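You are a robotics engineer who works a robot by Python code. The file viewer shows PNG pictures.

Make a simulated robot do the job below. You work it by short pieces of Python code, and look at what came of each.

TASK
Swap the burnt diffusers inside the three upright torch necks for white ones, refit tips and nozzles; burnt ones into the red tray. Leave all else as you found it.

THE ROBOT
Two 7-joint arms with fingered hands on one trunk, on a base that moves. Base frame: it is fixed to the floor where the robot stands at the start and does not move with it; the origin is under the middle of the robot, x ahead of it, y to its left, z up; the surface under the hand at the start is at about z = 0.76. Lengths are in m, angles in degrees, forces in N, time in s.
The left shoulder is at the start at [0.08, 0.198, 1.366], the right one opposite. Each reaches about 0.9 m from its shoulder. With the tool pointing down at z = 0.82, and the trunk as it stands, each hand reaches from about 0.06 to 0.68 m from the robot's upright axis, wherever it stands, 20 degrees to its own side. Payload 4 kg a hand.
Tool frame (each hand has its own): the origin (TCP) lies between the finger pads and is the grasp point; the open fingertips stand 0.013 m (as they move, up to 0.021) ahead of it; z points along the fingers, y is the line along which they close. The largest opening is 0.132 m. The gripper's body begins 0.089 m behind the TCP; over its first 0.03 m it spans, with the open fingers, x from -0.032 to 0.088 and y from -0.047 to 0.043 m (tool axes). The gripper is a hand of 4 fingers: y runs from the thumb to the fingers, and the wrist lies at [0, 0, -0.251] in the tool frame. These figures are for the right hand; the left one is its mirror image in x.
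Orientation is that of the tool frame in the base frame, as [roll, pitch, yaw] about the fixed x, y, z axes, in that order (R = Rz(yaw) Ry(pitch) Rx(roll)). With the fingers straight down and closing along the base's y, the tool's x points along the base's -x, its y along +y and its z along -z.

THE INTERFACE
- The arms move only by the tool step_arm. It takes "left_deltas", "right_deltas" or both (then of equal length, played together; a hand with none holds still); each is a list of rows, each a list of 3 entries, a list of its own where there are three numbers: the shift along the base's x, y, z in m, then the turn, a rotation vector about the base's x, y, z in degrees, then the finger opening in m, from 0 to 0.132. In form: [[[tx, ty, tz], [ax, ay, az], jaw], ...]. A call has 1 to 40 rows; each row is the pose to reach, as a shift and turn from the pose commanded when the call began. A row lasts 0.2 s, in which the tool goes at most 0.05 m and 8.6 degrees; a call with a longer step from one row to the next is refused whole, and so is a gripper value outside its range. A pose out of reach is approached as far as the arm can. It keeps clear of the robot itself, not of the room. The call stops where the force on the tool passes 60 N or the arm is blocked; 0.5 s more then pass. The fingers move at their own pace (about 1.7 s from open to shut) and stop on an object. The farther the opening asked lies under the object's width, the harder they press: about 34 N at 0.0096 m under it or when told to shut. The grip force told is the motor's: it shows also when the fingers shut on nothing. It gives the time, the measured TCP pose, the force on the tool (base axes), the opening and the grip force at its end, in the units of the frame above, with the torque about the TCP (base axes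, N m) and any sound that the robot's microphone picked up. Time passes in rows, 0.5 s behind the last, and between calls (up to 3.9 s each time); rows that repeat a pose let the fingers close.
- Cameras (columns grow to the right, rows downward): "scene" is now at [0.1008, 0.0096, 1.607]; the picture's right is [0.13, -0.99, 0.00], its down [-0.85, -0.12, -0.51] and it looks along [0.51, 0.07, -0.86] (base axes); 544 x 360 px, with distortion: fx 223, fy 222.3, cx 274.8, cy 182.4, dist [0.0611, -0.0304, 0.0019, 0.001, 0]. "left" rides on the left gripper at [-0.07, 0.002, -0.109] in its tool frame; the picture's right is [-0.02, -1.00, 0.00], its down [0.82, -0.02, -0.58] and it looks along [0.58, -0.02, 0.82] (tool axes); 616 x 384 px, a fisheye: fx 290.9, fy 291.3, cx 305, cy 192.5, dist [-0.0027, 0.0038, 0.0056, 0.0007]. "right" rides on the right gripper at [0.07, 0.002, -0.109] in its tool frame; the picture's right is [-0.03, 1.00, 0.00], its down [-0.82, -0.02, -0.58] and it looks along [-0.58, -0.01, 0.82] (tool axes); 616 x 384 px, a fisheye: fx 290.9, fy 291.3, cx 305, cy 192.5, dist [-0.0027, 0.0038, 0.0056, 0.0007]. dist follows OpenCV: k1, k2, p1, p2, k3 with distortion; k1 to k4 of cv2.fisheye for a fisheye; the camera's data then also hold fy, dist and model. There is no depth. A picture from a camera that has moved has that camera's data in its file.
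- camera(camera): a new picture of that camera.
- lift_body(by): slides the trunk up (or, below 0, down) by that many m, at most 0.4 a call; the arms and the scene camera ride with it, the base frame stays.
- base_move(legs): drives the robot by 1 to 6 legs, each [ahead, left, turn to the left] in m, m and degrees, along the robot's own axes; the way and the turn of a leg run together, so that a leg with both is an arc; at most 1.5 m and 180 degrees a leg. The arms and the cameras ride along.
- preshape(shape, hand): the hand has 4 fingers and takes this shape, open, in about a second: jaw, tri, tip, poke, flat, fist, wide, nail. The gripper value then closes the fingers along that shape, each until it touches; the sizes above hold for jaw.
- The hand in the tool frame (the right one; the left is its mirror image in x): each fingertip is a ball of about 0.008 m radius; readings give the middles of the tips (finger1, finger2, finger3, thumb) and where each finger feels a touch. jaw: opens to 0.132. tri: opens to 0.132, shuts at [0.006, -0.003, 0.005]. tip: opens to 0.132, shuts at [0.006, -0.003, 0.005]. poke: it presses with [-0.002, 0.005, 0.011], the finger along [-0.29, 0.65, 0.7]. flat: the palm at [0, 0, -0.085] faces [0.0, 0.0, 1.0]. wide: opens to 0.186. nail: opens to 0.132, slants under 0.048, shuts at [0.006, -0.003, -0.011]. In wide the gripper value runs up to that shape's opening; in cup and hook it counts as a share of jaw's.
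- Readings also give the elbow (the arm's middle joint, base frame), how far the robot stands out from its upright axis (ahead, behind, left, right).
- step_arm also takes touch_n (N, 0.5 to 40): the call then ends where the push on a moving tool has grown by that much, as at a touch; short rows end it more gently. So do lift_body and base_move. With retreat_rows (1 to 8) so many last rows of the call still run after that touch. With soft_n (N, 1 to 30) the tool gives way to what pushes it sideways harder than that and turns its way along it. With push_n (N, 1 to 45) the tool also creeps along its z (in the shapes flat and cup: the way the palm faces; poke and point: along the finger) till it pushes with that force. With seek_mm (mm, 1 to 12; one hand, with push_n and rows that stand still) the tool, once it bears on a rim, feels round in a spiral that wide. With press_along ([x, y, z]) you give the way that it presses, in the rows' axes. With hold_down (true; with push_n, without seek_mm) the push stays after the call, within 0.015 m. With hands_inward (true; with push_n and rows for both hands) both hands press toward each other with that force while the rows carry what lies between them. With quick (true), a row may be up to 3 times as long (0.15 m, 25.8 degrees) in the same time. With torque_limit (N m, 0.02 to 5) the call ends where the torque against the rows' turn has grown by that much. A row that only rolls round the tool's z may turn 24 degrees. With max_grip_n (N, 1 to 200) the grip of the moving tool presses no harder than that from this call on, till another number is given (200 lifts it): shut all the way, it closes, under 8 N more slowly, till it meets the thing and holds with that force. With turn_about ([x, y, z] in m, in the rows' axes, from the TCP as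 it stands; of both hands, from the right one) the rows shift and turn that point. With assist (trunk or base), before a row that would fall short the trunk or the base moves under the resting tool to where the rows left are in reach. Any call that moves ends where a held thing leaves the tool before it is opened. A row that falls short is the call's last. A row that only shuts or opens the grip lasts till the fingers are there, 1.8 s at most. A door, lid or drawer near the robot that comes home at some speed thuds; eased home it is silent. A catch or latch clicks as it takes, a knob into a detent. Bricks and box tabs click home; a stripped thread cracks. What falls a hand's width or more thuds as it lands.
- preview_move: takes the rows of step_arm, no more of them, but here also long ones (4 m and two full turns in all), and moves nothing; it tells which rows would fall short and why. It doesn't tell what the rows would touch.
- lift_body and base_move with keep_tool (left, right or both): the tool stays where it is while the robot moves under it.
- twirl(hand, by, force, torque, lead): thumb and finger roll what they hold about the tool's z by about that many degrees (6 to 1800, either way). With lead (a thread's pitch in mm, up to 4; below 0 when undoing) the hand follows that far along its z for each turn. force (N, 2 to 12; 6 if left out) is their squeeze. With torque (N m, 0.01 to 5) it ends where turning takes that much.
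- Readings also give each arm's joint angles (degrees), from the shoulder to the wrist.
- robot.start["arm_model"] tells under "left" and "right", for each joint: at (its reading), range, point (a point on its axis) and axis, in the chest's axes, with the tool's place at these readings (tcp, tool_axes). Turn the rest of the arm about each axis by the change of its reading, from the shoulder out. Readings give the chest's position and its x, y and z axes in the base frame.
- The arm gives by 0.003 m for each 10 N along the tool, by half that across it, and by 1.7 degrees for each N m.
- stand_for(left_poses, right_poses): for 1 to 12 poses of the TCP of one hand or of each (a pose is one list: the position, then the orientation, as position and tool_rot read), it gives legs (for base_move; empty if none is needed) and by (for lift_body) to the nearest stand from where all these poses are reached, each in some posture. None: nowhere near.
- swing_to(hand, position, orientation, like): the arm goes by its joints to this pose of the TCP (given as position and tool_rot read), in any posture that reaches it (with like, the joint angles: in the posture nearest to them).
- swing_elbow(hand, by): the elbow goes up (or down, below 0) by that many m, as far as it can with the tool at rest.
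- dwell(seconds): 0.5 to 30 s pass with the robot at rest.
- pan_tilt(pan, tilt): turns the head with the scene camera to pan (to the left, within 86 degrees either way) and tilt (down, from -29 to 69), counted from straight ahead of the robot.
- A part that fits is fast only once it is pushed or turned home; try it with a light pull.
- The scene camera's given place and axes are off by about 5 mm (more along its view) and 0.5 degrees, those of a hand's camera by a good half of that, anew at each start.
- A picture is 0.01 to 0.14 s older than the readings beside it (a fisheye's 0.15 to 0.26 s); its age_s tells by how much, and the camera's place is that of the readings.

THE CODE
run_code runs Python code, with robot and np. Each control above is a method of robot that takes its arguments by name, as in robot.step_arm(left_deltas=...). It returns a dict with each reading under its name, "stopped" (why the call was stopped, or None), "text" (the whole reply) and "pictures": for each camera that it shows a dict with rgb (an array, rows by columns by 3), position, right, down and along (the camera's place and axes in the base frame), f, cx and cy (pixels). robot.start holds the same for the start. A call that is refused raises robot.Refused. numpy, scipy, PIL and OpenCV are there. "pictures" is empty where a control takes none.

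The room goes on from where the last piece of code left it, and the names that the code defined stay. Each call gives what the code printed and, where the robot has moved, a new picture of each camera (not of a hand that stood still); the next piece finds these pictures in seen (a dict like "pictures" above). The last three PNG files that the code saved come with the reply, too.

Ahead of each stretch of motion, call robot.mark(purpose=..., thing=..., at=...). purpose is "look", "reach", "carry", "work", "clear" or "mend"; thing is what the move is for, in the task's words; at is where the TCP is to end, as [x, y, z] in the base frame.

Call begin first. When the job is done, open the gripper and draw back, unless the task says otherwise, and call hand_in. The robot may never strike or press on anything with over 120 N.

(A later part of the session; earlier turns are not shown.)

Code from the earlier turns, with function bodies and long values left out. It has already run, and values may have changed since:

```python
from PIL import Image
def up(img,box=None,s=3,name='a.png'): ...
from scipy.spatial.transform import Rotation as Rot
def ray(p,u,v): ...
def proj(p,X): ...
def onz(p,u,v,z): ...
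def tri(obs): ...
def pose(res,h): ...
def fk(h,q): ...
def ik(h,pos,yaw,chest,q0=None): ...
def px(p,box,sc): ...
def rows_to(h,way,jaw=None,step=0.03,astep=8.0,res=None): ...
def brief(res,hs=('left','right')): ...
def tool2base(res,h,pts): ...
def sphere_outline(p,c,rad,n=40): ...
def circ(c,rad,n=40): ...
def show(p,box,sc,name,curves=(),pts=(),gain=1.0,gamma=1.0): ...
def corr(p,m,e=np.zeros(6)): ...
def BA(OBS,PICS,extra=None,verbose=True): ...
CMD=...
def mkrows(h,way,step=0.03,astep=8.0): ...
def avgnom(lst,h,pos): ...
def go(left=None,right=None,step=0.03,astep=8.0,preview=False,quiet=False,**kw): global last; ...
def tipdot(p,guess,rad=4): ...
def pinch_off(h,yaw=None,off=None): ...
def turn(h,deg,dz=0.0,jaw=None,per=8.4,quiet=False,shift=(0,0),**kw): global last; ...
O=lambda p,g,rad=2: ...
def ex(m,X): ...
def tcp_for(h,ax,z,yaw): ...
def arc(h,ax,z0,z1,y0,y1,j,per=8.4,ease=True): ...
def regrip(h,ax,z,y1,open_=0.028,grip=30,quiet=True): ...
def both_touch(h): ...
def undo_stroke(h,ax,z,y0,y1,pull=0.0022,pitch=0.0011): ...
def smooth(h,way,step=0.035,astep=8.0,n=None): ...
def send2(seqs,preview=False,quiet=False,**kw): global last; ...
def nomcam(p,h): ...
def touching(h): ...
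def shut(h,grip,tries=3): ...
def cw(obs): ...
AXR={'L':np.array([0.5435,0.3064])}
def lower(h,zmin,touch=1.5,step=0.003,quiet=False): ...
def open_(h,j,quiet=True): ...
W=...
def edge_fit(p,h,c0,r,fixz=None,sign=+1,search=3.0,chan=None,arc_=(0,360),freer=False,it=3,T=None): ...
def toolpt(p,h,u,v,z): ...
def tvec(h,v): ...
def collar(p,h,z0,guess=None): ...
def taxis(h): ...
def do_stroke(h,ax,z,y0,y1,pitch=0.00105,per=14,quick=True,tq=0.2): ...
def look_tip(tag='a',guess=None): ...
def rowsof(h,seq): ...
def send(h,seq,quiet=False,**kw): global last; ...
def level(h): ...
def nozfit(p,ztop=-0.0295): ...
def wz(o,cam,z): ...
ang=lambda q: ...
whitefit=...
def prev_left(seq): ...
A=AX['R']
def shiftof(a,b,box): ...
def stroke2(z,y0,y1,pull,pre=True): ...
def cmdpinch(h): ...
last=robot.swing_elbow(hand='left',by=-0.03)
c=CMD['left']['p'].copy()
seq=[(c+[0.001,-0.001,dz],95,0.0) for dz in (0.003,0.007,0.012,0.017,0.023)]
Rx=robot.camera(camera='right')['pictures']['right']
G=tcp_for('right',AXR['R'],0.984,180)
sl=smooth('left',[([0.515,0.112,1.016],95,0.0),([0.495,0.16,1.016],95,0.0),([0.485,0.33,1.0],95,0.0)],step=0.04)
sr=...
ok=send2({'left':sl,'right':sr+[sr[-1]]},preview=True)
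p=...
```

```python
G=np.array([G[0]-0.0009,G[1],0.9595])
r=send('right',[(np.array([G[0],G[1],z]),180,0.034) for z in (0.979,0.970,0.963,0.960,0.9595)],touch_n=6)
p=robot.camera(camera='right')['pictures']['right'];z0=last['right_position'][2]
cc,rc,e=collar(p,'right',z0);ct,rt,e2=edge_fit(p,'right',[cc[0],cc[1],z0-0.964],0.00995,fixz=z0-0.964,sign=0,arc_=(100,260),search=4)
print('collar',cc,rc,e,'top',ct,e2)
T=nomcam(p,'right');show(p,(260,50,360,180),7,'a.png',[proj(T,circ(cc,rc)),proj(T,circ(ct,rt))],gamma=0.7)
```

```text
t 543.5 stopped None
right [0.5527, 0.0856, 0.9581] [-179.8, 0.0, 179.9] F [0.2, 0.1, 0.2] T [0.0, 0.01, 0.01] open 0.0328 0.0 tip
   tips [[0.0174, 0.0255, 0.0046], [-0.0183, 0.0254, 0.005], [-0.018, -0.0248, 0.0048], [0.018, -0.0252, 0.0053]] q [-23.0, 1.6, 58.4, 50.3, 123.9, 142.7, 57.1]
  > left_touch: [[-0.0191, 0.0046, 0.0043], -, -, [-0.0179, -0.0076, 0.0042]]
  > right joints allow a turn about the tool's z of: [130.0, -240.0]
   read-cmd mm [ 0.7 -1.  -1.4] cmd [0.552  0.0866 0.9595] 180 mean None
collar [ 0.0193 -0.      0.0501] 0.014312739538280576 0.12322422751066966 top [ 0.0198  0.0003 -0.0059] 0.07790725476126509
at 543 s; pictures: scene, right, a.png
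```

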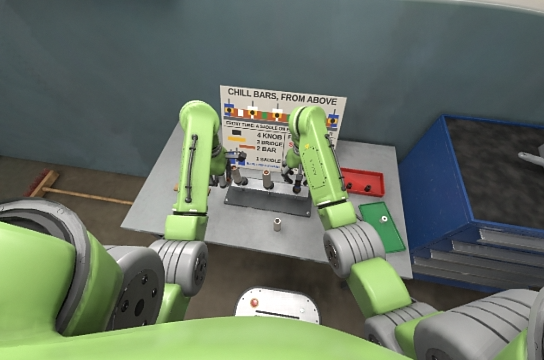

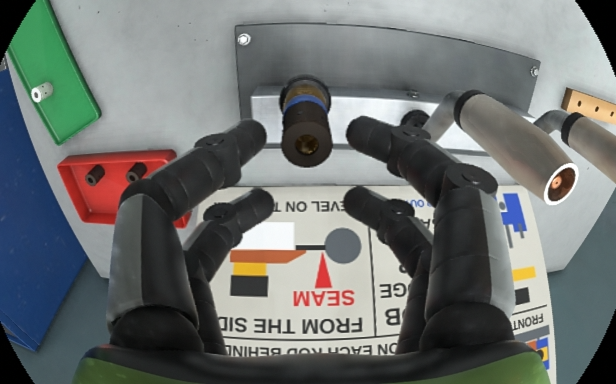

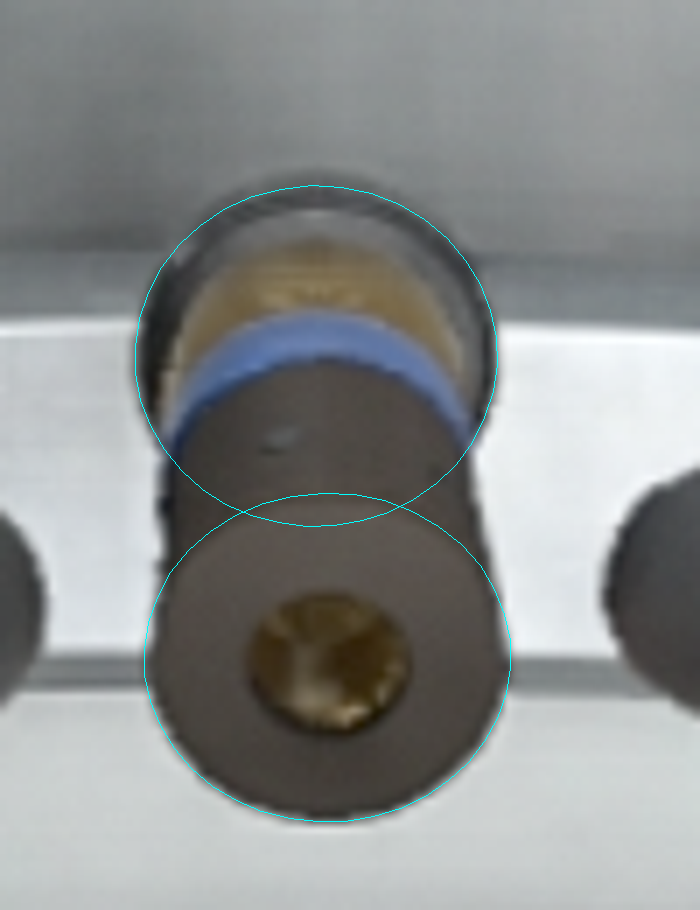

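```python
G=np.array([G[0]-0.0008,G[1],0.9595]);AXR['R']=G[:2]-[0.018,0]
send('right',[(G,180,0.0)]*3,max_grip_n=12,quiet=True)
if not touching('right'): shut('right',12)
brief(last,('right',));assert touching('right')
robot.mark(purpose='carry',thing='burnt diffuser to the red tray',at=[0.69,-0.176,0.785])
r=send('right',[(G+[0,0,dz],180,0.0) for dz in (0.003,0.008,0.014,0.020,0.026,0.033)],touch_n=8)
p=robot.camera(camera='right')['pictures']['right'];show(p,(260,40,360,180),7,'a.png',gamma=0.7)
```

```text
t 545.1 stopped None
right [0.5517, 0.0872, 0.959] [-179.9, 0.0, 179.9] F [-0.3, 0.6, -1.2] T [0.02, -0.02, 0.05] open 0.0112 12.3 tip
   tips [[0.0181, 0.0154, 0.0058], [-0.018, 0.0073, 0.0051], [-0.0178, -0.006, 0.0053], [0.0187, -0.0162, 0.0044]] q [-23.1, 1.4, 58.4, 50.4, 123.9, 142.7, 57.1]
  > left_touch: [[-0.0192, 0.0056, 0.005], -, -, [-0.0182, -0.0079, 0.0039]]
  > right_touch: [[0.019, 0.0096, 0.0052], -, -, [0.0188, -0.0096, 0.0047]]
  > right joints allow a turn about the tool's z of: [130.0, -240.0]
t 547.0 stopped None
right [0.5527, 0.0873, 0.9923] [-179.9, 0.1, 179.9] F [-0.3, -0.3, -0.6] T [-0.02, -0.02, -0.03] open 0.0108 12.4 tip
   tips [[0.018, 0.0145, 0.0055], [-0.0177, 0.0063, 0.0044], [-0.0179, -0.0053, 0.0043], [0.0181, -0.0149, 0.0052]] q [-23.1, 1.3, 65.3, 46.7, 118.7, 149.2, 52.0]
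  > left_touch: [[-0.0195, 0.0061, 0.0041], -, -, [-0.0185, -0.0079, 0.0041]]
  > right_touch: [[0.0187, 0.0098, 0.0049], -, -, [0.0177, -0.0102, 0.0042]]
  > right joints allow a turn about the tool's z of: [130.0, -240.0]
   read-cmd mm [ 1.5  0.7 -0.2] cmd [0.5512 0.0866 0.9925] 180 mean None
at 547 s; pictures: scene, right, a.png
```

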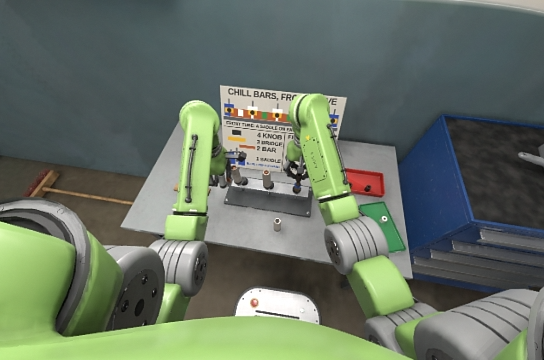

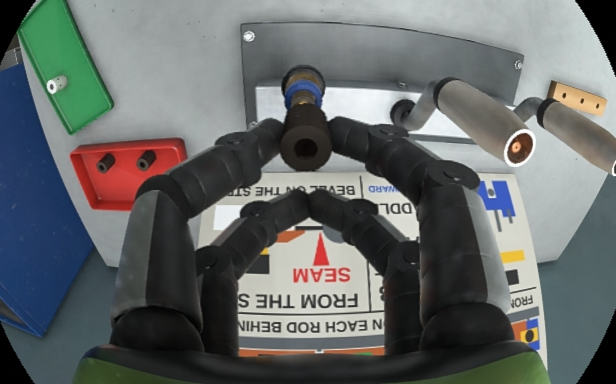

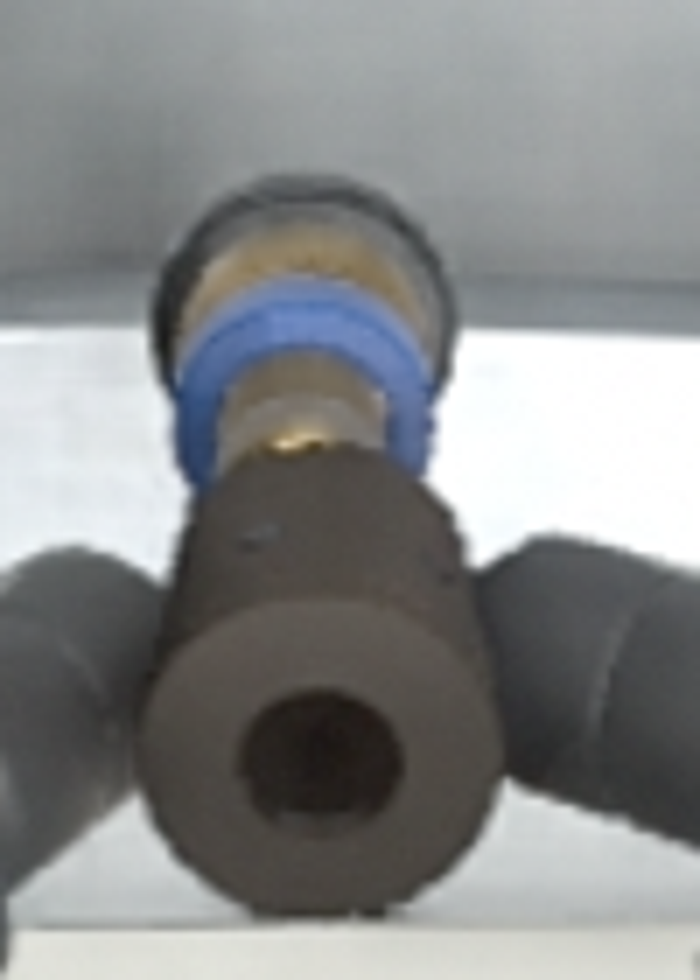

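```python
def worldpt(p,h,u,v,z):
    z0=np.array(last[h+'_position']);q=toolpt(p,h,u,v,z0[2]-z);return z0+Rot.from_euler('xyz',last[h+'_tool_rot'],degrees=True).apply(q)
show(p,(60,125,200,225),7,'a.png',gamma=0.7)
for uv in [(101.5,168),(142,164)]: print(worldpt(p,'right',*uv,0.787))
for uv in [(71,147),(91,209),(125,212),(182,139)]: print('rim',worldpt(p,'right',*uv,0.786))
def prev(h,seq):
    t=robot.preview_move(**{h+'_deltas':rowsof(h,seq)})['text'];print(len(seq),[l for l in t.split('\n') if 'fingertips at' not in l]);return 'every row is in reach' in t
for X in (0.696,0.69,0.685):
    seq=smooth('right',[([G[0],G[1]-0.012,1.002],180,0.0),([0.575,-0.05,0.985],180,0.0),([X-0.02,-0.165,0.86],180,0.0),([X,-0.177,0.815],180,0.0),([X,-0.177,0.778],180,0.0)],step=0.035)
    print(X,prev('right',seq))
```

```text
[ 0.6533 -0.2133  0.7877]
[ 0.6521 -0.1367  0.7876]
rim [ 0.6137 -0.2617  0.7867]
rim [ 0.7304 -0.2789  0.7869]
rim [ 0.7365 -0.2043  0.7868]
rim [ 0.6211 -0.0665  0.7864]
15 ['right hand would fall short: row 12, 13, 14, 15 (row 12: the arm is stretched; short by 0.009 m and 0.0 degrees; the last pose is in reach with the trunk moved by -0.05 m; with assist the robot looks for a place from which the rows are in reach)']
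0.696 False
15 ['right hand would fall short: row 13, 14, 15 (row 13: the arm is stretched; short by 0.019 m and 0.0 degrees; the last pose is in reach with the trunk moved by -0.05 m; with assist the robot looks for a place from which the rows are in reach)']
0.69 False
15 ['right hand would fall short: row 13, 14, 15 (row 13: the arm is stretched; short by 0.011 m and 0.0 degrees; the last pose is in reach with the trunk moved by -0.15 m; with assist the robot looks for a place from which the rows are in reach)']
0.685 False
at 547 s; pictures: scene, a.png
```

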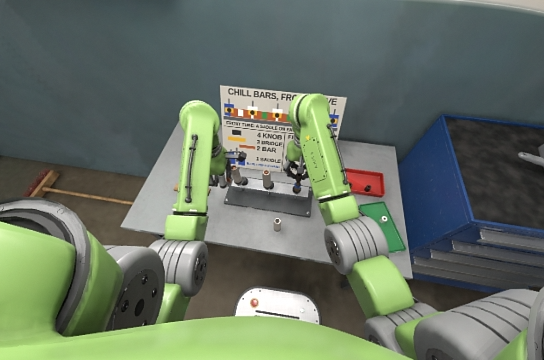

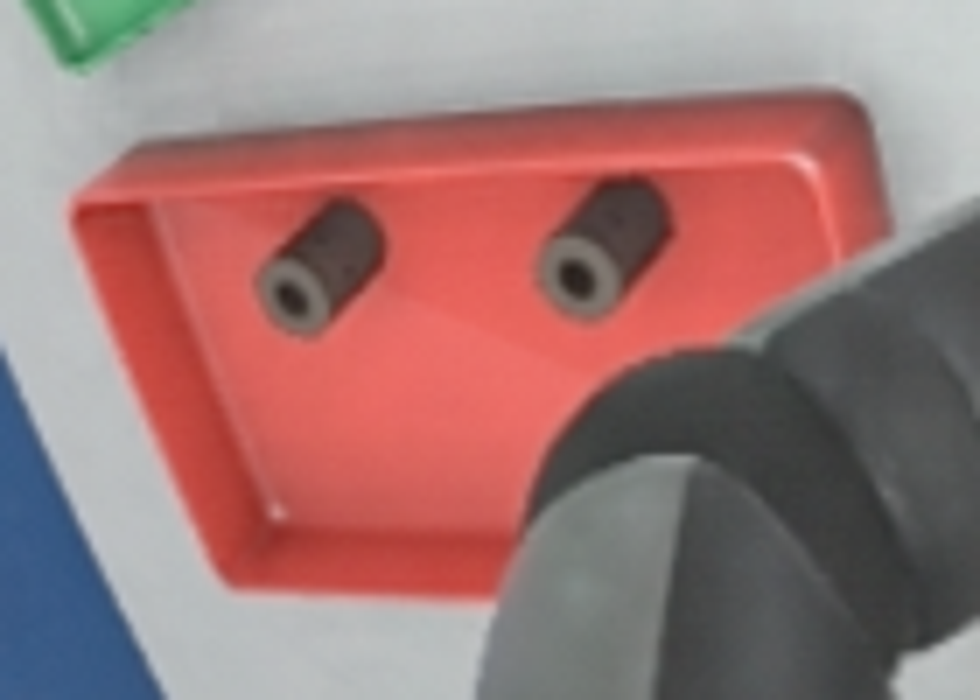

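```python
PIT={'right':0.0}
def rows_p(seq,pit):
    c=CMD['right'];R0=Rot.from_euler('y',PIT['right'],degrees=True)*Rot.from_euler('z',c['yaw'],degrees=True)
    return [[(np.array(p)-c['p']).tolist(),(Rot.from_euler('y',q,degrees=True)*Rot.from_euler('z',y,degrees=True)*R0.inv()).as_rotvec(degrees=True).tolist(),float(j)] for (p,y,j),q in zip(seq,pit)]
X=0.693
seq=smooth('right',[([G[0],G[1]-0.012,1.002],180,0.0),([0.575,-0.05,0.985],180,0.0),([X-0.025,-0.165,0.865],180,0.0),([X,-0.175,0.825],180,0.0),([X,-0.175,0.808],180,0.0)],step=0.035)
pit=np.interp(np.arange(len(seq)),[2,len(seq)-4],[0,-8])
test=seq+[(np.array([X,-0.175,0.78]),180,0.0)]
print(robot.preview_move(right_deltas=rows_p(test,list(pit)+[-8]))['text'])
for s,q in zip(seq,pit): print(np.round(s[0],3),round(q,1))
```

```text
every row is in reach
right fingertips at the last pose, as now bent (base frame): [[0.677, -0.161, 0.772], [0.712, -0.169, 0.778], [0.712, -0.18, 0.778], [0.677, -0.19, 0.772]]
[0.551 0.074 1.002] 0.0
[0.557 0.042 0.998] 0.0
[0.563 0.011 0.993] 0.0
[ 0.569 -0.021  0.989] -0.9
[ 0.576 -0.051  0.984] -1.8
[ 0.592 -0.071  0.963] -2.7
[ 0.608 -0.09   0.943] -3.6
[ 0.624 -0.11   0.922] -4.4
[ 0.639 -0.13   0.902] -5.3
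[ 0.655 -0.149  0.882] -6.2
[ 0.671 -0.166  0.86 ] -7.1
[ 0.688 -0.173  0.833] -8.0
[ 0.693 -0.175  0.817] -8.0
[ 0.693 -0.175  0.81 ] -8.0
[ 0.693 -0.175  0.808] -8.0
at 547 s; pictures: scene
```

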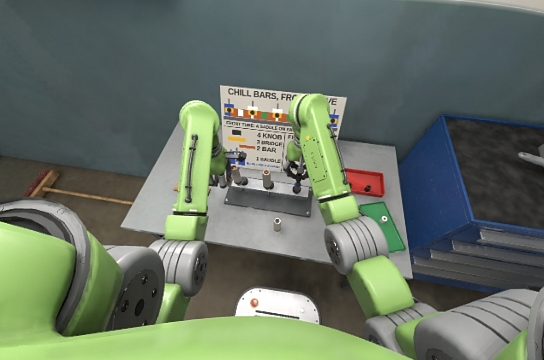

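```python
def send_p(seq,pit,**kw):
    global last
    last=robot.step_arm(right_deltas=rows_p(seq,pit),**kw)
    CMD['right'].update(p=np.array(seq[-1][0],float),yaw=seq[-1][1],j=seq[-1][2]);PIT['right']=float(pit[-1])
    brief(last,('right',));return last
r=send_p(seq,pit)
assert not r['stopped'] and touching('right')
p=robot.camera(camera='right')['pictures']['right'];Image.fromarray(np.asarray(p['rgb'])).save('b.png')
r=lower('right',0.779,touch=2.0)
```

```text
t 551.2 stopped None
right [0.6925, -0.1755, 0.807] [-179.8, 8.0, 179.7] F [0.1, -0.3, 0.2] T [-0.03, 0.01, 0.0] open 0.0108 11.7 tip
   tips [[0.018, 0.0145, 0.0055], [-0.0177, 0.0063, 0.0044], [-0.0179, -0.0053, 0.0043], [0.0181, -0.0149, 0.0052]] q [8.3, 33.7, 15.3, 32.7, 155.3, 87.6, 56.1]
  > left_touch: [[-0.0194, 0.0057, 0.0045], -, -, [-0.0189, -0.0081, 0.0042]]
  > right_touch: [[0.019, 0.0086, 0.0054], -, -, [0.018, -0.0104, 0.0052]]
  > right joints allow a turn about the tool's z of: [110.0, -230.0]
t 553.9 stopped stopped in row 10 (right hand): the force on the tool changed by as much as was asked; the commanded pose now lies on the row's line, as far along as the tool got
right [0.6954, -0.1744, 0.7825] [-179.8, 8.0, 179.7] F [1.7, 0.9, 1.1] T [0.02, 0.06, -0.04] open 0.0108 11.8 tip
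   tips [[0.018, 0.0145, 0.0055], [-0.0177, 0.0063, 0.0044], [-0.0179, -0.0053, 0.0043], [0.0181, -0.0149, 0.0052]] q [8.3, 39.2, 8.5, 28.2, 158.0, 80.4, 58.8]
  > left_touch: [[-0.0188, 0.0059, 0.0055], -, -, [-0.0189, -0.0078, 0.0036]]
  > right_touch: [[0.019, 0.0091, 0.005], -, -, [0.0177, -0.0099, 0.0047]]
  > right joints allow a turn about the tool's z of: [110.0, -230.0]
  > stopped in row 10 (right hand): the force on the tool changed by as much as was asked; the commanded pose now lies on the row's line, as far along as the tool got
   read-cmd mm [2.4 0.6 0. ] cmd [ 0.693  -0.175   0.7825] 180.0 mean None
at 554 s; pictures: scene, right, b.png
```

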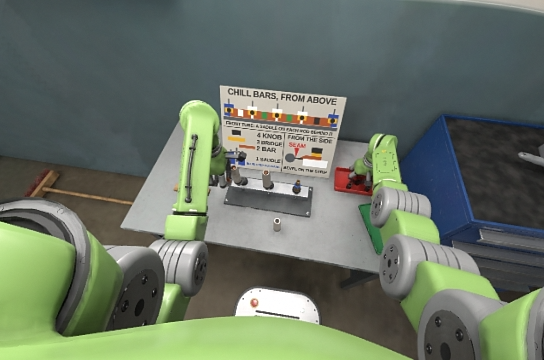

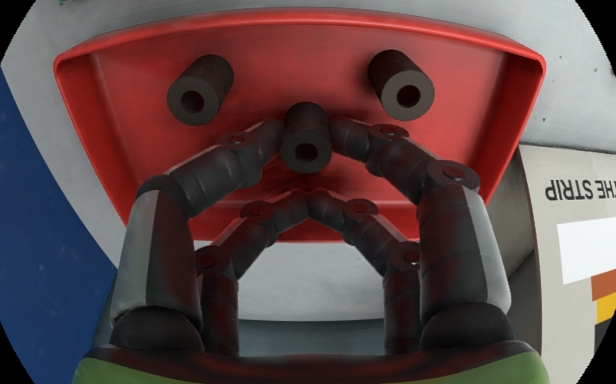

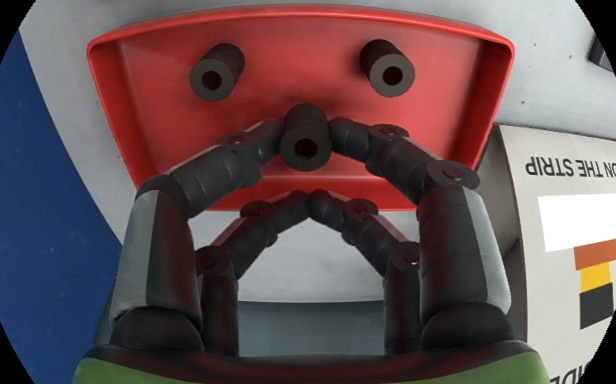

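```python
robot.mark(purpose='clear',thing='burnt diffuser',at=[0.693,-0.175,0.82])
open_('right',0.031);print(last['right_opening'],last.get('right_touch'))
assert last['right_opening']>0.026
Wt=tcp_for('right',W['W1'][:2],0.815,197)
robot.mark(purpose='reach',thing='last white diffuser',at=[float(Wt[0]),float(Wt[1]),0.787])
seq=smooth('right',[([0.691,-0.175,0.818],180,0.031),([0.66,-0.19,0.84],183,0.031),([Wt[0]+0.02,Wt[1]+0.008,0.838],196,0.031),([Wt[0],Wt[1],0.824],197,0.031),(Wt,197,0.031)],step=0.03)
seq=seq+[seq[-1]]
pit=np.interp(np.arange(len(seq)),[1,len(seq)-5],[-8,0])
t=robot.preview_move(right_deltas=rows_p(seq,pit))['text'];print(t)
assert 'every row' in t
r=send_p(seq,pit)
p=robot.camera(camera='right')['pictures']['right'];z0=last['right_position'][2]
g=toolpt(p,'right',*proj(nomcam(p,'right'),np.array([[0.018,0,z0-0.7875]]))[0],z0-0.7875)
show(p,(250,40,370,170),7,'a.png',gamma=1.0)
```

```text
0.0309 None
every row is in reach
right fingertips at the last pose, as now bent (base frame): [[0.509, -0.238, 0.811], [0.543, -0.227, 0.811], [0.557, -0.271, 0.811], [0.523, -0.283, 0.811]]
t 558.0 stopped None
right [0.5327, -0.2542, 0.8168] [-179.9, 0.2, -163.0] F [-0.7, 0.6, -0.2] T [-0.01, 0.0, 0.04] open 0.031 0.1 tip
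   tips [[0.0184, 0.0231, 0.0046], [-0.0184, 0.0231, 0.0041], [-0.0178, -0.0228, 0.0053], [0.0181, -0.0243, 0.0043]] q [21.1, -1.4, 41.6, 53.1, 142.6, 113.9, 14.3]
  > left_touch: [[-0.0195, 0.0059, 0.0049], -, -, [-0.0186, -0.0072, 0.0043]]
  > right joints allow a turn about the tool's z of: [160.0, -190.0]
at 558 s; pictures: scene, right, a.png
```

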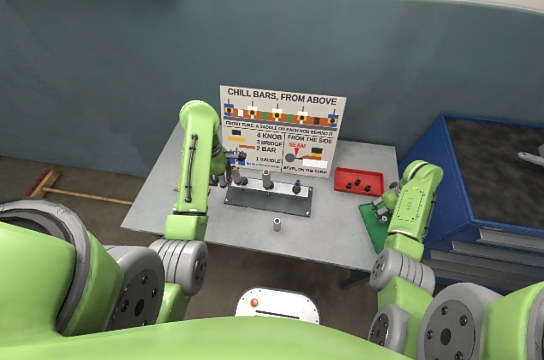

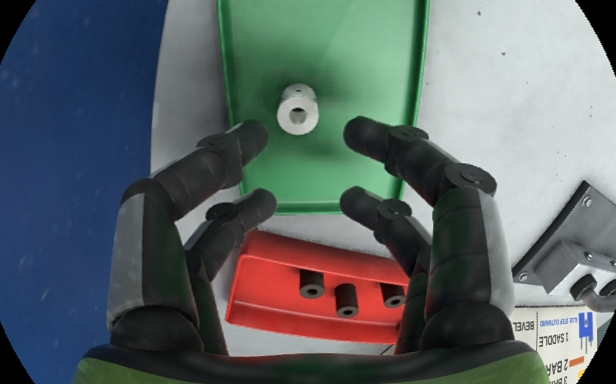

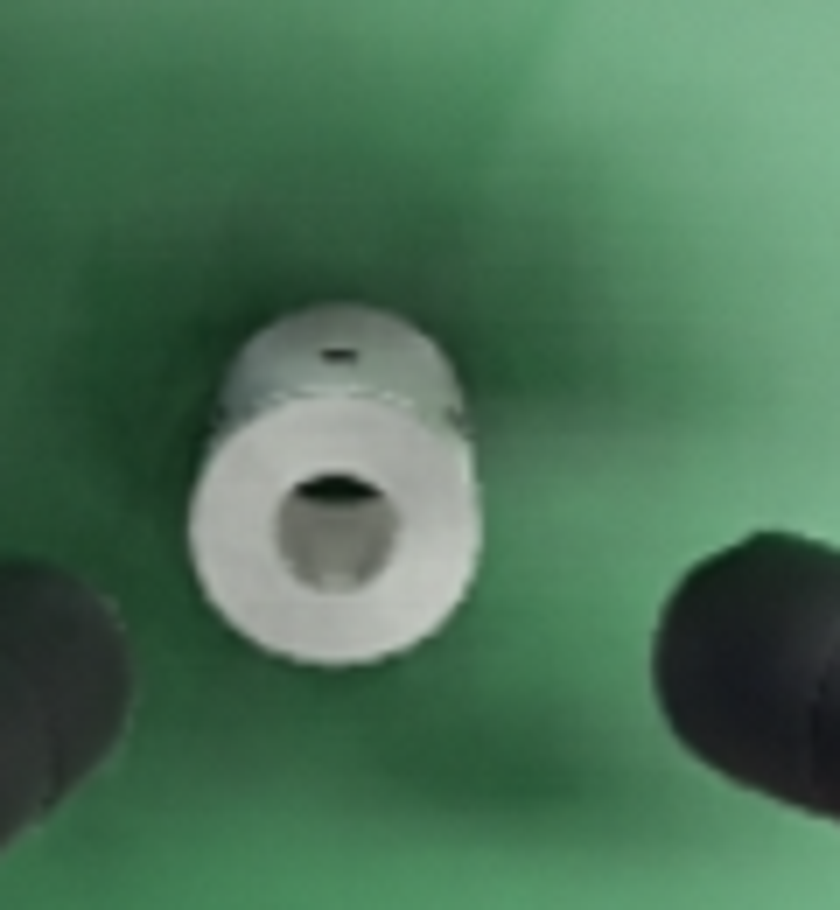

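```python
zt=z0-0.7875
ct,rt,e=edge_fit(p,'right',toolpt(p,'right',297.5,115,zt),0.01,fixz=zt,freer=True,sign=1,arc_=(60,300))
ci,ri,e1=edge_fit(p,'right',ct,0.00435,fixz=zt,freer=True,sign=-1)
print(ct,rt,e,ci,ri,e1)
for uv in [(228,100),(238,170),(418,100),(408,170),(300,212)]: print(uv,toolpt(p,'right',*uv,z0-0.772))
d=tvec('right',[ct[0]-0.018,ct[1],0]);print(d)
```

```text
[ 0.0186 -0.0037  0.0293] 0.010228980611261394 0.03877057948424529 [ 0.0184 -0.0037  0.0293] 0.004341851892960961 0.1118010322100349
(228, 100) [ 0.0239 -0.0415  0.0448]
(238, 170) [-0.0207 -0.0418  0.0448]
(418, 100) [0.0228 0.0632 0.0448]
(408, 170) [-0.0231  0.0639  0.0448]
(300, 212) [-0.0546 -0.005   0.0448]
[ 0.0005 -0.0037 -0.    ]
at 558 s; pictures: none, as the robot has not moved
```

```python
Wg=CMD['right']['p']+tvec('right',[0.0010,-0.0035,0]);Wg[2]=0.7862
seq=[(np.array([Wg[0],Wg[1],z]),197,0.031) for z in (0.810,0.802,0.794,0.788,0.7862,0.7862)]
r=send('right',seq,touch_n=4)
p=robot.camera(camera='right')['pictures']['right'];z0=last['right_position'][2]
zt=-0.002
ct,rt,e=edge_fit(p,'right',toolpt(p,'right',306.5,146,zt),0.01,fixz=zt,freer=True,sign=1,arc_=(60,300),search=5)
zt=zt-(rt/0.01005-1)*0.107
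ci,ri,e1=edge_fit(p,'right',ct,0.00435,fixz=zt,freer=True,sign=-1,search=5)
print(ct,rt,e,ci,ri,e1)
T=nomcam(p,'right');show(p,(250,70,370,200),7,'a.png',[proj(T,circ(ci,ri)),proj(T,circ(ct,rt))])
```

```text
t 559.8 stopped None
right [0.5318, -0.2575, 0.7887] [-179.9, 0.1, -163.0] F [-0.3, -0.1, -0.6] T [-0.01, 0.01, -0.02] open 0.031 0.1 tip
   tips [[0.0184, 0.0231, 0.0046], [-0.0184, 0.0231, 0.0041], [-0.0178, -0.0228, 0.0053], [0.0181, -0.0243, 0.0043]] q [21.6, 1.2, 36.8, 51.1, 145.6, 107.8, 16.9]
  > left_touch: [[-0.0192, 0.0054, 0.0047], -, -, [-0.0192, -0.0083, 0.004]]
  > right joints allow a turn about the tool's z of: [150.0, -190.0]
   read-cmd mm [-0.4  0.8  2.5] cmd [ 0.5322 -0.2583  0.7862] 197 mean None
[ 0.0181  0.0002 -0.002 ] 0.00987816674081683 0.05476012367291323 [ 0.0172  0.0002 -0.0002] 0.004369772483322921 0.05125279303159336
at 560 s; pictures: scene, right, a.png
```

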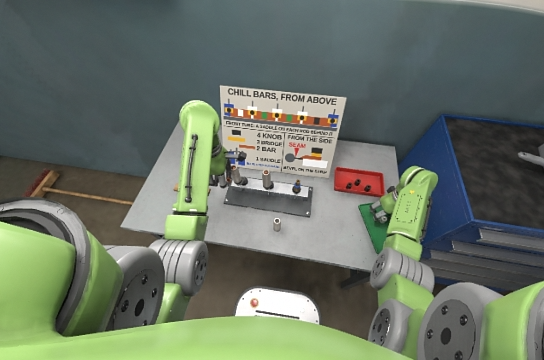

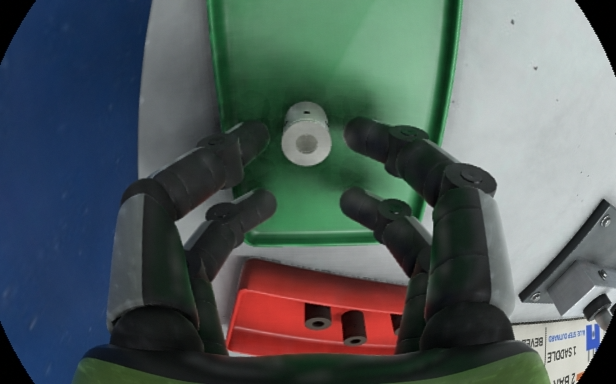

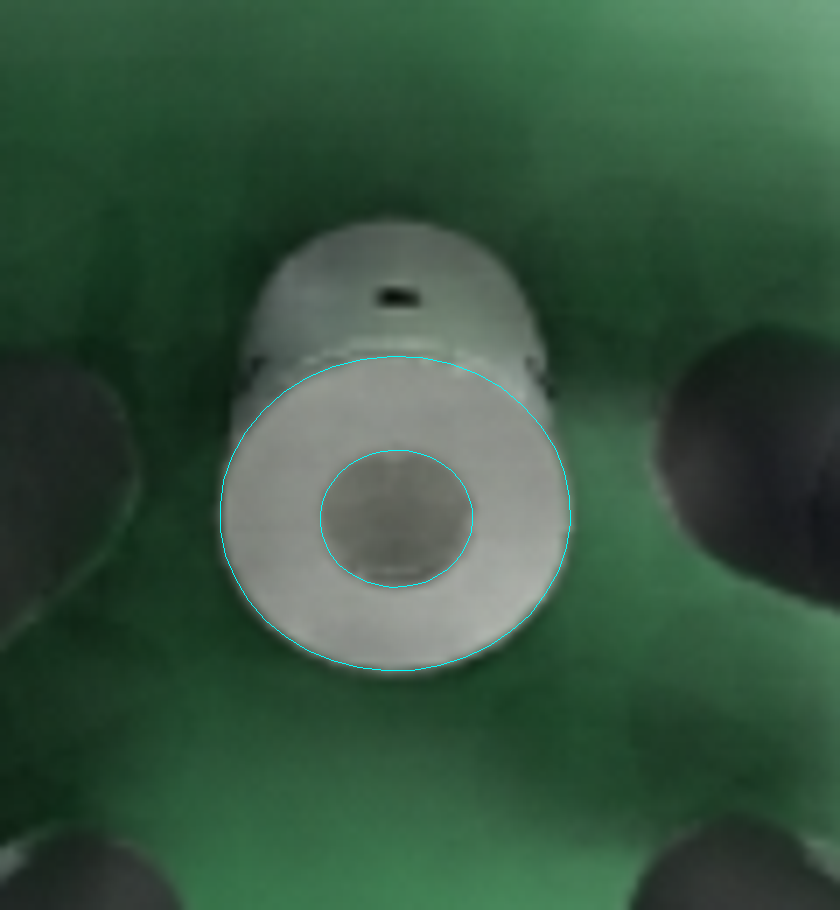

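```python
Wg=Wg+tvec('right',[-0.0004,0,0]);Wg[2]=0.7847
send('right',[(Wg,197,0.0)]*3,max_grip_n=12,quiet=True)
if not touching('right'): shut('right',12)
brief(last,('right',));assert touching('right')
Hh=tcp_for('right',AXR['R'],1.002,180)
robot.mark(purpose='carry',thing='white diffuser onto the right neck',at=[float(Hh[0]),float(Hh[1]),0.961])
r=send('right',[(Wg+[0,0,dz],197,0.0) for dz in (0.005,0.014)],quiet=True)
assert touching('right') and not r['stopped']
seq=smooth('right',[([Wg[0],Wg[1]+0.003,0.83],197,0.0),([0.54,-0.16,0.94],190,0.0),([0.548,-0.02,1.012],183,0.0),([Hh[0],Hh[1]-0.012,1.014],180,0.0),([Hh[0],Hh[1],1.008],180,0.0),(Hh,180,0.0)],step=0.036)
seq=seq+[seq[-1]]
assert prev('right',seq)
r=send('right',seq)
p=robot.camera(camera='right')['pictures']['right'];ci,cb,cc=whitefit(p,last['right_position'][2])
```

```text
t 560.9 stopped None
right [0.5342, -0.257, 0.786] [-179.9, 0.2, -163.0] F [0.6, 0.2, -0.1] T [-0.01, -0.03, -0.01] open 0.0115 0.1 tip
   tips [[0.0176, 0.018, 0.0064], [-0.0174, 0.011, 0.0052], [-0.0178, -0.0102, 0.0059], [0.0175, -0.0156, 0.0049]] q [21.5, 1.7, 36.3, 50.7, 145.9, 107.3, 17.2]
  > left_touch: [[-0.0192, 0.0057, 0.0046], -, -, [-0.0176, -0.0076, 0.0042]]
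  > right_touch: [[0.0171, 0.0111, 0.0053], -, -, [0.0185, -0.0079, 0.0049]]
  > right joints allow a turn about the tool's z of: [150.0, -190.0]
17 ['every row is in reach']
t 566.4 stopped None
right [0.5514, 0.0863, 1.0036] [-179.8, 0.0, 179.9] F [-0.6, -0.2, 0.5] T [-0.04, -0.03, -0.02] open 0.008 11.7 tip
   tips [[0.0178, 0.0158, 0.0044], [-0.0177, 0.0061, 0.0051], [-0.0185, -0.0041, 0.0052], [0.0182, -0.0133, 0.005]] q [-23.0, 4.6, 58.1, 54.7, 108.3, 161.0, 41.5]
  > left_touch: [[-0.019, 0.0052, 0.005], -, -, [-0.0192, -0.0078, 0.0048]]
  > right_touch: [[0.0179, 0.011, 0.0049], -, -, [0.018, -0.0079, 0.0054]]
  > right joints allow a turn about the tool's z of: [130.0, -240.0]
   read-cmd mm [ 0.2 -0.3  1.6] cmd [0.5512 0.0866 1.002 ] 180.0 mean None
top [ 0.0195  0.002  -0.0045] 0.010190201109582705 bottom [0.0195 0.0018 0.0195] collar [ 0.0196 -0.0008  0.0956] 0.01451560646699999 [0.03 0.15 0.03 0.17]
at 566 s; pictures: scene, right, a.png
```

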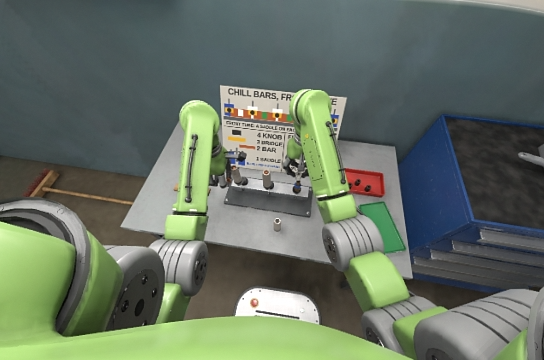

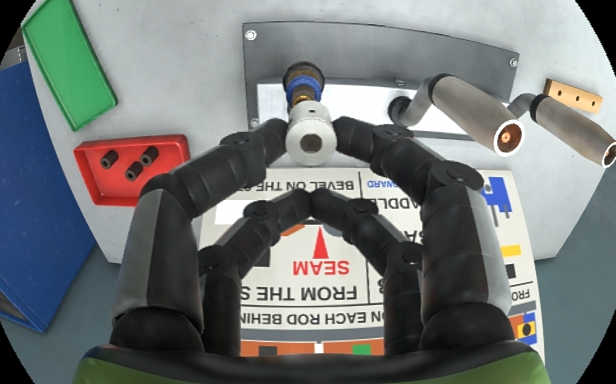

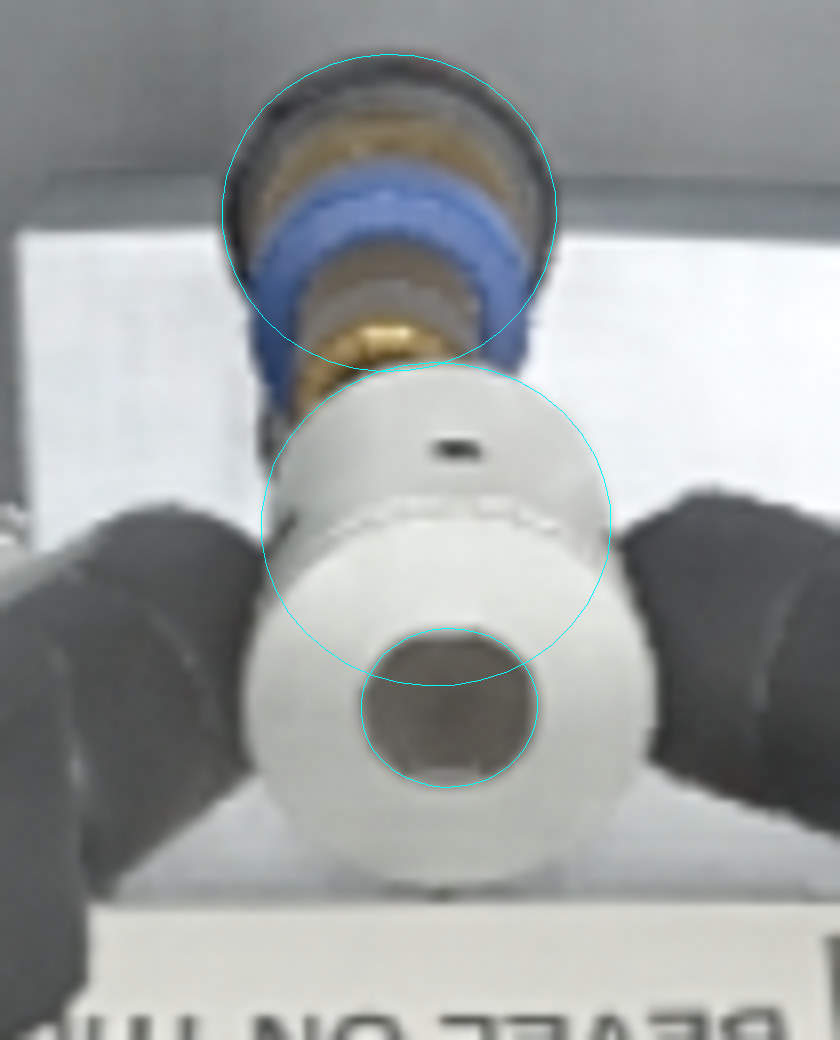

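```python
Q=Hh+[0.0001,-0.0024,0]
r=send('right',[(np.array([Q[0],Q[1],z]),180,0.0) for z in (0.999,0.994,0.991,0.990)],touch_n=3)
p=robot.camera(camera='right')['pictures']['right'];ci,cb,cc=whitefit(p,last['right_position'][2])
```

```text
t 567.6 stopped None
right [0.5513, 0.0844, 0.9914] [-179.8, 0.0, 179.9] F [-0.2, 0.3, 0.2] T [0.02, -0.03, 0.01] open 0.0079 12.0 tip
   tips [[0.0178, 0.0158, 0.0044], [-0.0177, 0.0061, 0.0051], [-0.0185, -0.0041, 0.0052], [0.0182, -0.0133, 0.005]] q [-22.7, 3.9, 56.2, 55.9, 112.6, 156.3, 45.4]
  > left_touch: [[-0.019, 0.0052, 0.0047], -, -, [-0.0188, -0.0083, 0.0046]]
  > right_touch: [[0.0176, 0.0109, 0.0046], -, -, [0.0176, -0.0082, 0.0045]]
  > right joints allow a turn about the tool's z of: [130.0, -240.0]
   read-cmd mm [0.  0.2 1.4] cmd [0.5513 0.0842 0.99  ] 180 mean None
top [ 0.019   0.002  -0.0032] 0.010066102103362798 bottom [0.0191 0.0018 0.0208] collar [0.0191 0.0028 0.0834] 0.014366509017778127 [0.03 0.06 0.06 0.24]
at 568 s; pictures: scene, right, a.png
```

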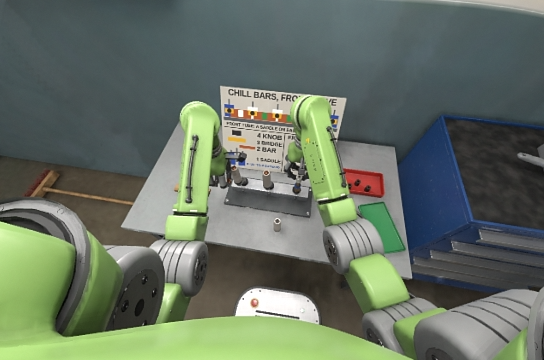

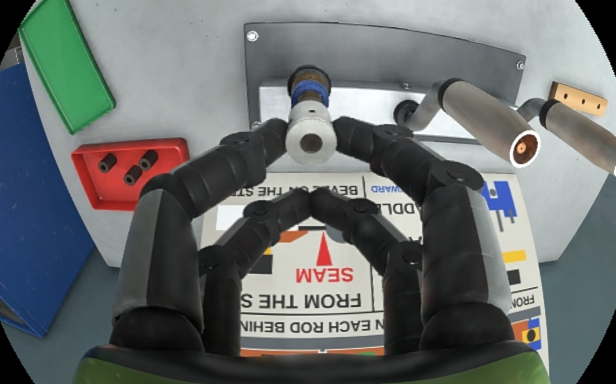

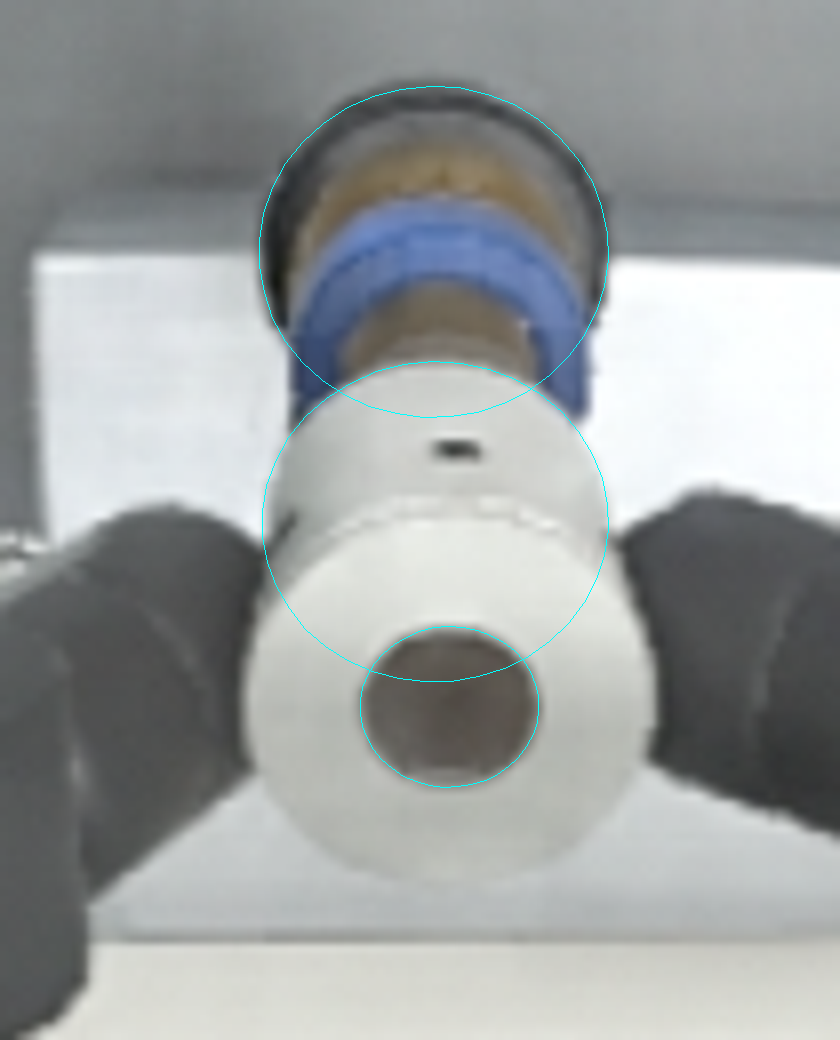

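```python
Q=Q+[0.0002,0.0008,0]
zs=[0.9885,0.986]+list(np.arange(0.982,0.957,-0.004))+[0.9565]
r=send('right',[(np.array([Q[0],Q[1],z]),180,0.0) for z in zs],touch_n=3)
p=robot.camera(camera='right')['pictures']['right'];show(p,(260,50,360,180),7,'a.png',gamma=0.8)
```

```text
t 570.2 stopped stopped in row 10 (right hand): the force on the tool changed by as much as was asked; the commanded pose now lies on the row's line, as far along as the tool got
right [0.5524, 0.0839, 0.9605] [-179.8, 0.0, 180.0] F [0.3, -1.4, 1.1] T [0.03, 0.01, 0.0] open 0.0089 11.7 tip
   tips [[0.0186, 0.0166, 0.0051], [-0.0177, 0.0061, 0.0051], [-0.0185, -0.0041, 0.0052], [0.0177, -0.0123, 0.0045]] q [-22.7, 5.4, 47.8, 60.6, 117.7, 150.4, 50.6]
  > left_touch: [[-0.019, 0.0055, 0.0052], -, -, [-0.0183, -0.008, 0.0054]]
  > right_touch: [[0.0182, 0.0109, 0.0048], -, -, [0.0182, -0.0068, 0.0037]]
  > right joints allow a turn about the tool's z of: [130.0, -240.0]
  > stopped in row 10 (right hand): the force on the tool changed by as much as was asked; the commanded pose now lies on the row's line, as far along as the tool got
   read-cmd mm [ 0.9 -1.1  0. ] cmd [0.5515 0.085  0.9605] 180 mean None
at 570 s; pictures: scene, right, a.png
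```

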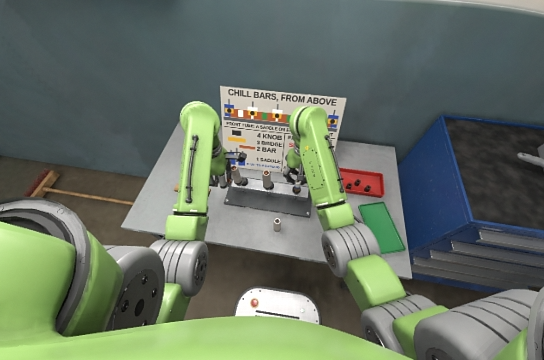

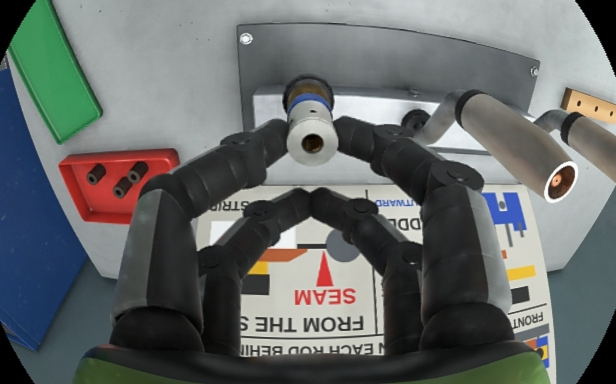

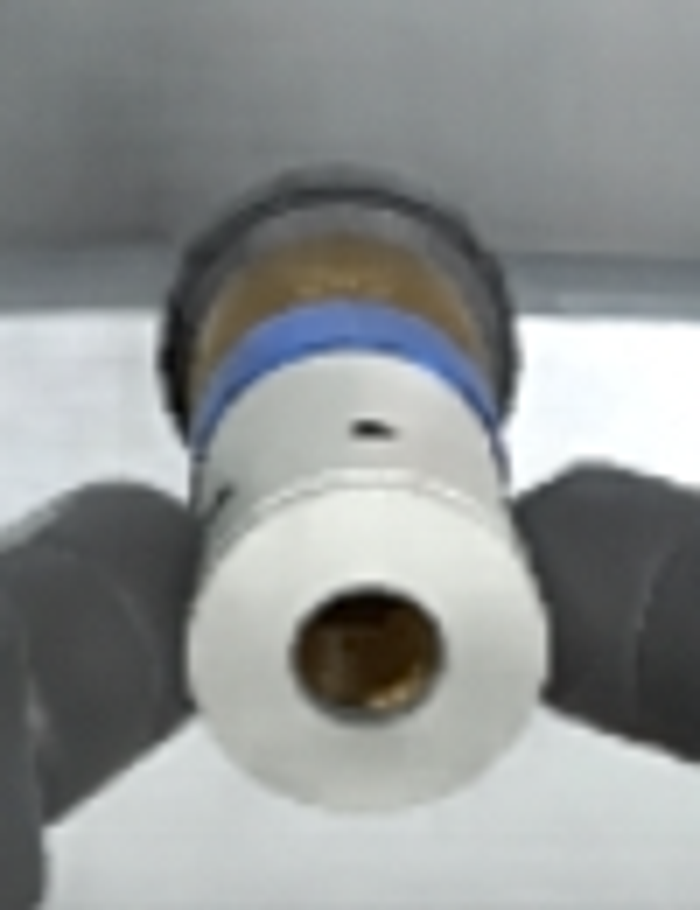

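```python
robot.mark(purpose='clear',thing='white diffuser on the right neck',at=[0.455,-0.24,0.975])
c=CMD['right']['p'].copy()
open_('right',0.034);print(last['right_opening'],last.get('right_touch'));assert last['right_opening']>0.029
r=send('right',[(c+[0,0.0008,dz],180,0.034) for dz in (0.008,0.02,0.032)],quiet=True)
p=robot.camera(camera='right')['pictures']['right'];show(p,(260,40,360,170),7,'b.png',gamma=0.8)
Hl=tcp_for('left',A,0.992,105)
sr=smooth('right',[([c[0]-0.004,c[1]-0.03,1.0],181,0.034),([0.50,-0.12,0.995],189,0.034),([0.455,-0.24,0.975],195,0.034)],step=0.04)
sl=[(CMD['left']['p'].copy(),95,0.0)]*2+smooth('left',[([0.493,0.17,1.012],101,0.0),([0.512,0.118,1.012],104,0.0),([Hl[0],Hl[1],1.004],105,0.0),(Hl,105,0.0)],step=0.035)
sl=sl+[sl[-1]]
assert send2({'left':sl,'right':sr},preview=True)
robot.mark(purpose='carry',thing='right tip back into its neck',at=[float(Hl[0]),float(Hl[1]),0.982])
r=send2({'left':sl,'right':sr})
p=look_tip()
Rx=robot.camera(camera='right')['pictures']['right'];show(Rx,(500,230,616,345),8,'c.png',gamma=0.7)
```

```text
0.035 None
13 rows: ['every row is in reach']
t 576.3 stopped None
left [0.5288, 0.1067, 0.9917] [-179.7, -0.3, 104.7] F [1.1, -0.5, 0.0] T [0.0, -0.01, 0.0] open 0.0061 30.1 tip
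   tips [[-0.0179, 0.0097, 0.0052], [0.0181, 0.005, 0.0041], [0.0177, -0.0044, 0.0041], [-0.0189, -0.0124, 0.0051]] q [-25.5, -6.4, 75.9, 40.3, 55.6, -142.2, 95.9]
right [0.4556, -0.2404, 0.9765] [-179.6, 0.0, -165.3] F [-0.3, 0.6, -0.2] T [-0.05, 0.0, -0.02] open 0.035 0.1 tip
   tips [[0.0181, 0.0245, 0.0048], [-0.0177, 0.0251, 0.0052], [-0.0173, -0.025, 0.0047], [0.0178, -0.0248, 0.0051]] q [23.4, -32.2, 83.8, 60.3, 121.5, 145.5, -6.4]
  > left_touch: [[-0.0191, 0.0066, 0.0058], -, -, [-0.0195, -0.0072, 0.004]]
  > left joints allow a turn about the tool's z of: [280.0, -80.0]
  > right joints allow a turn about the tool's z of: [190.0, -170.0]
   read-cmd mm left [ 0.4  2.2 -0.3]
   read-cmd mm right [ 0.6 -0.4  1.5]
   chest [0.0437, 0.1005, 1.3659]
collar [-0.0191  0.0003  0.0837] 0.0145 dot [310.9375 145.3125] tip top z if on axis 1.0008 torque about axis -0.017
at 576 s; pictures: scene, right, left, b.png, a.png, c.png
```

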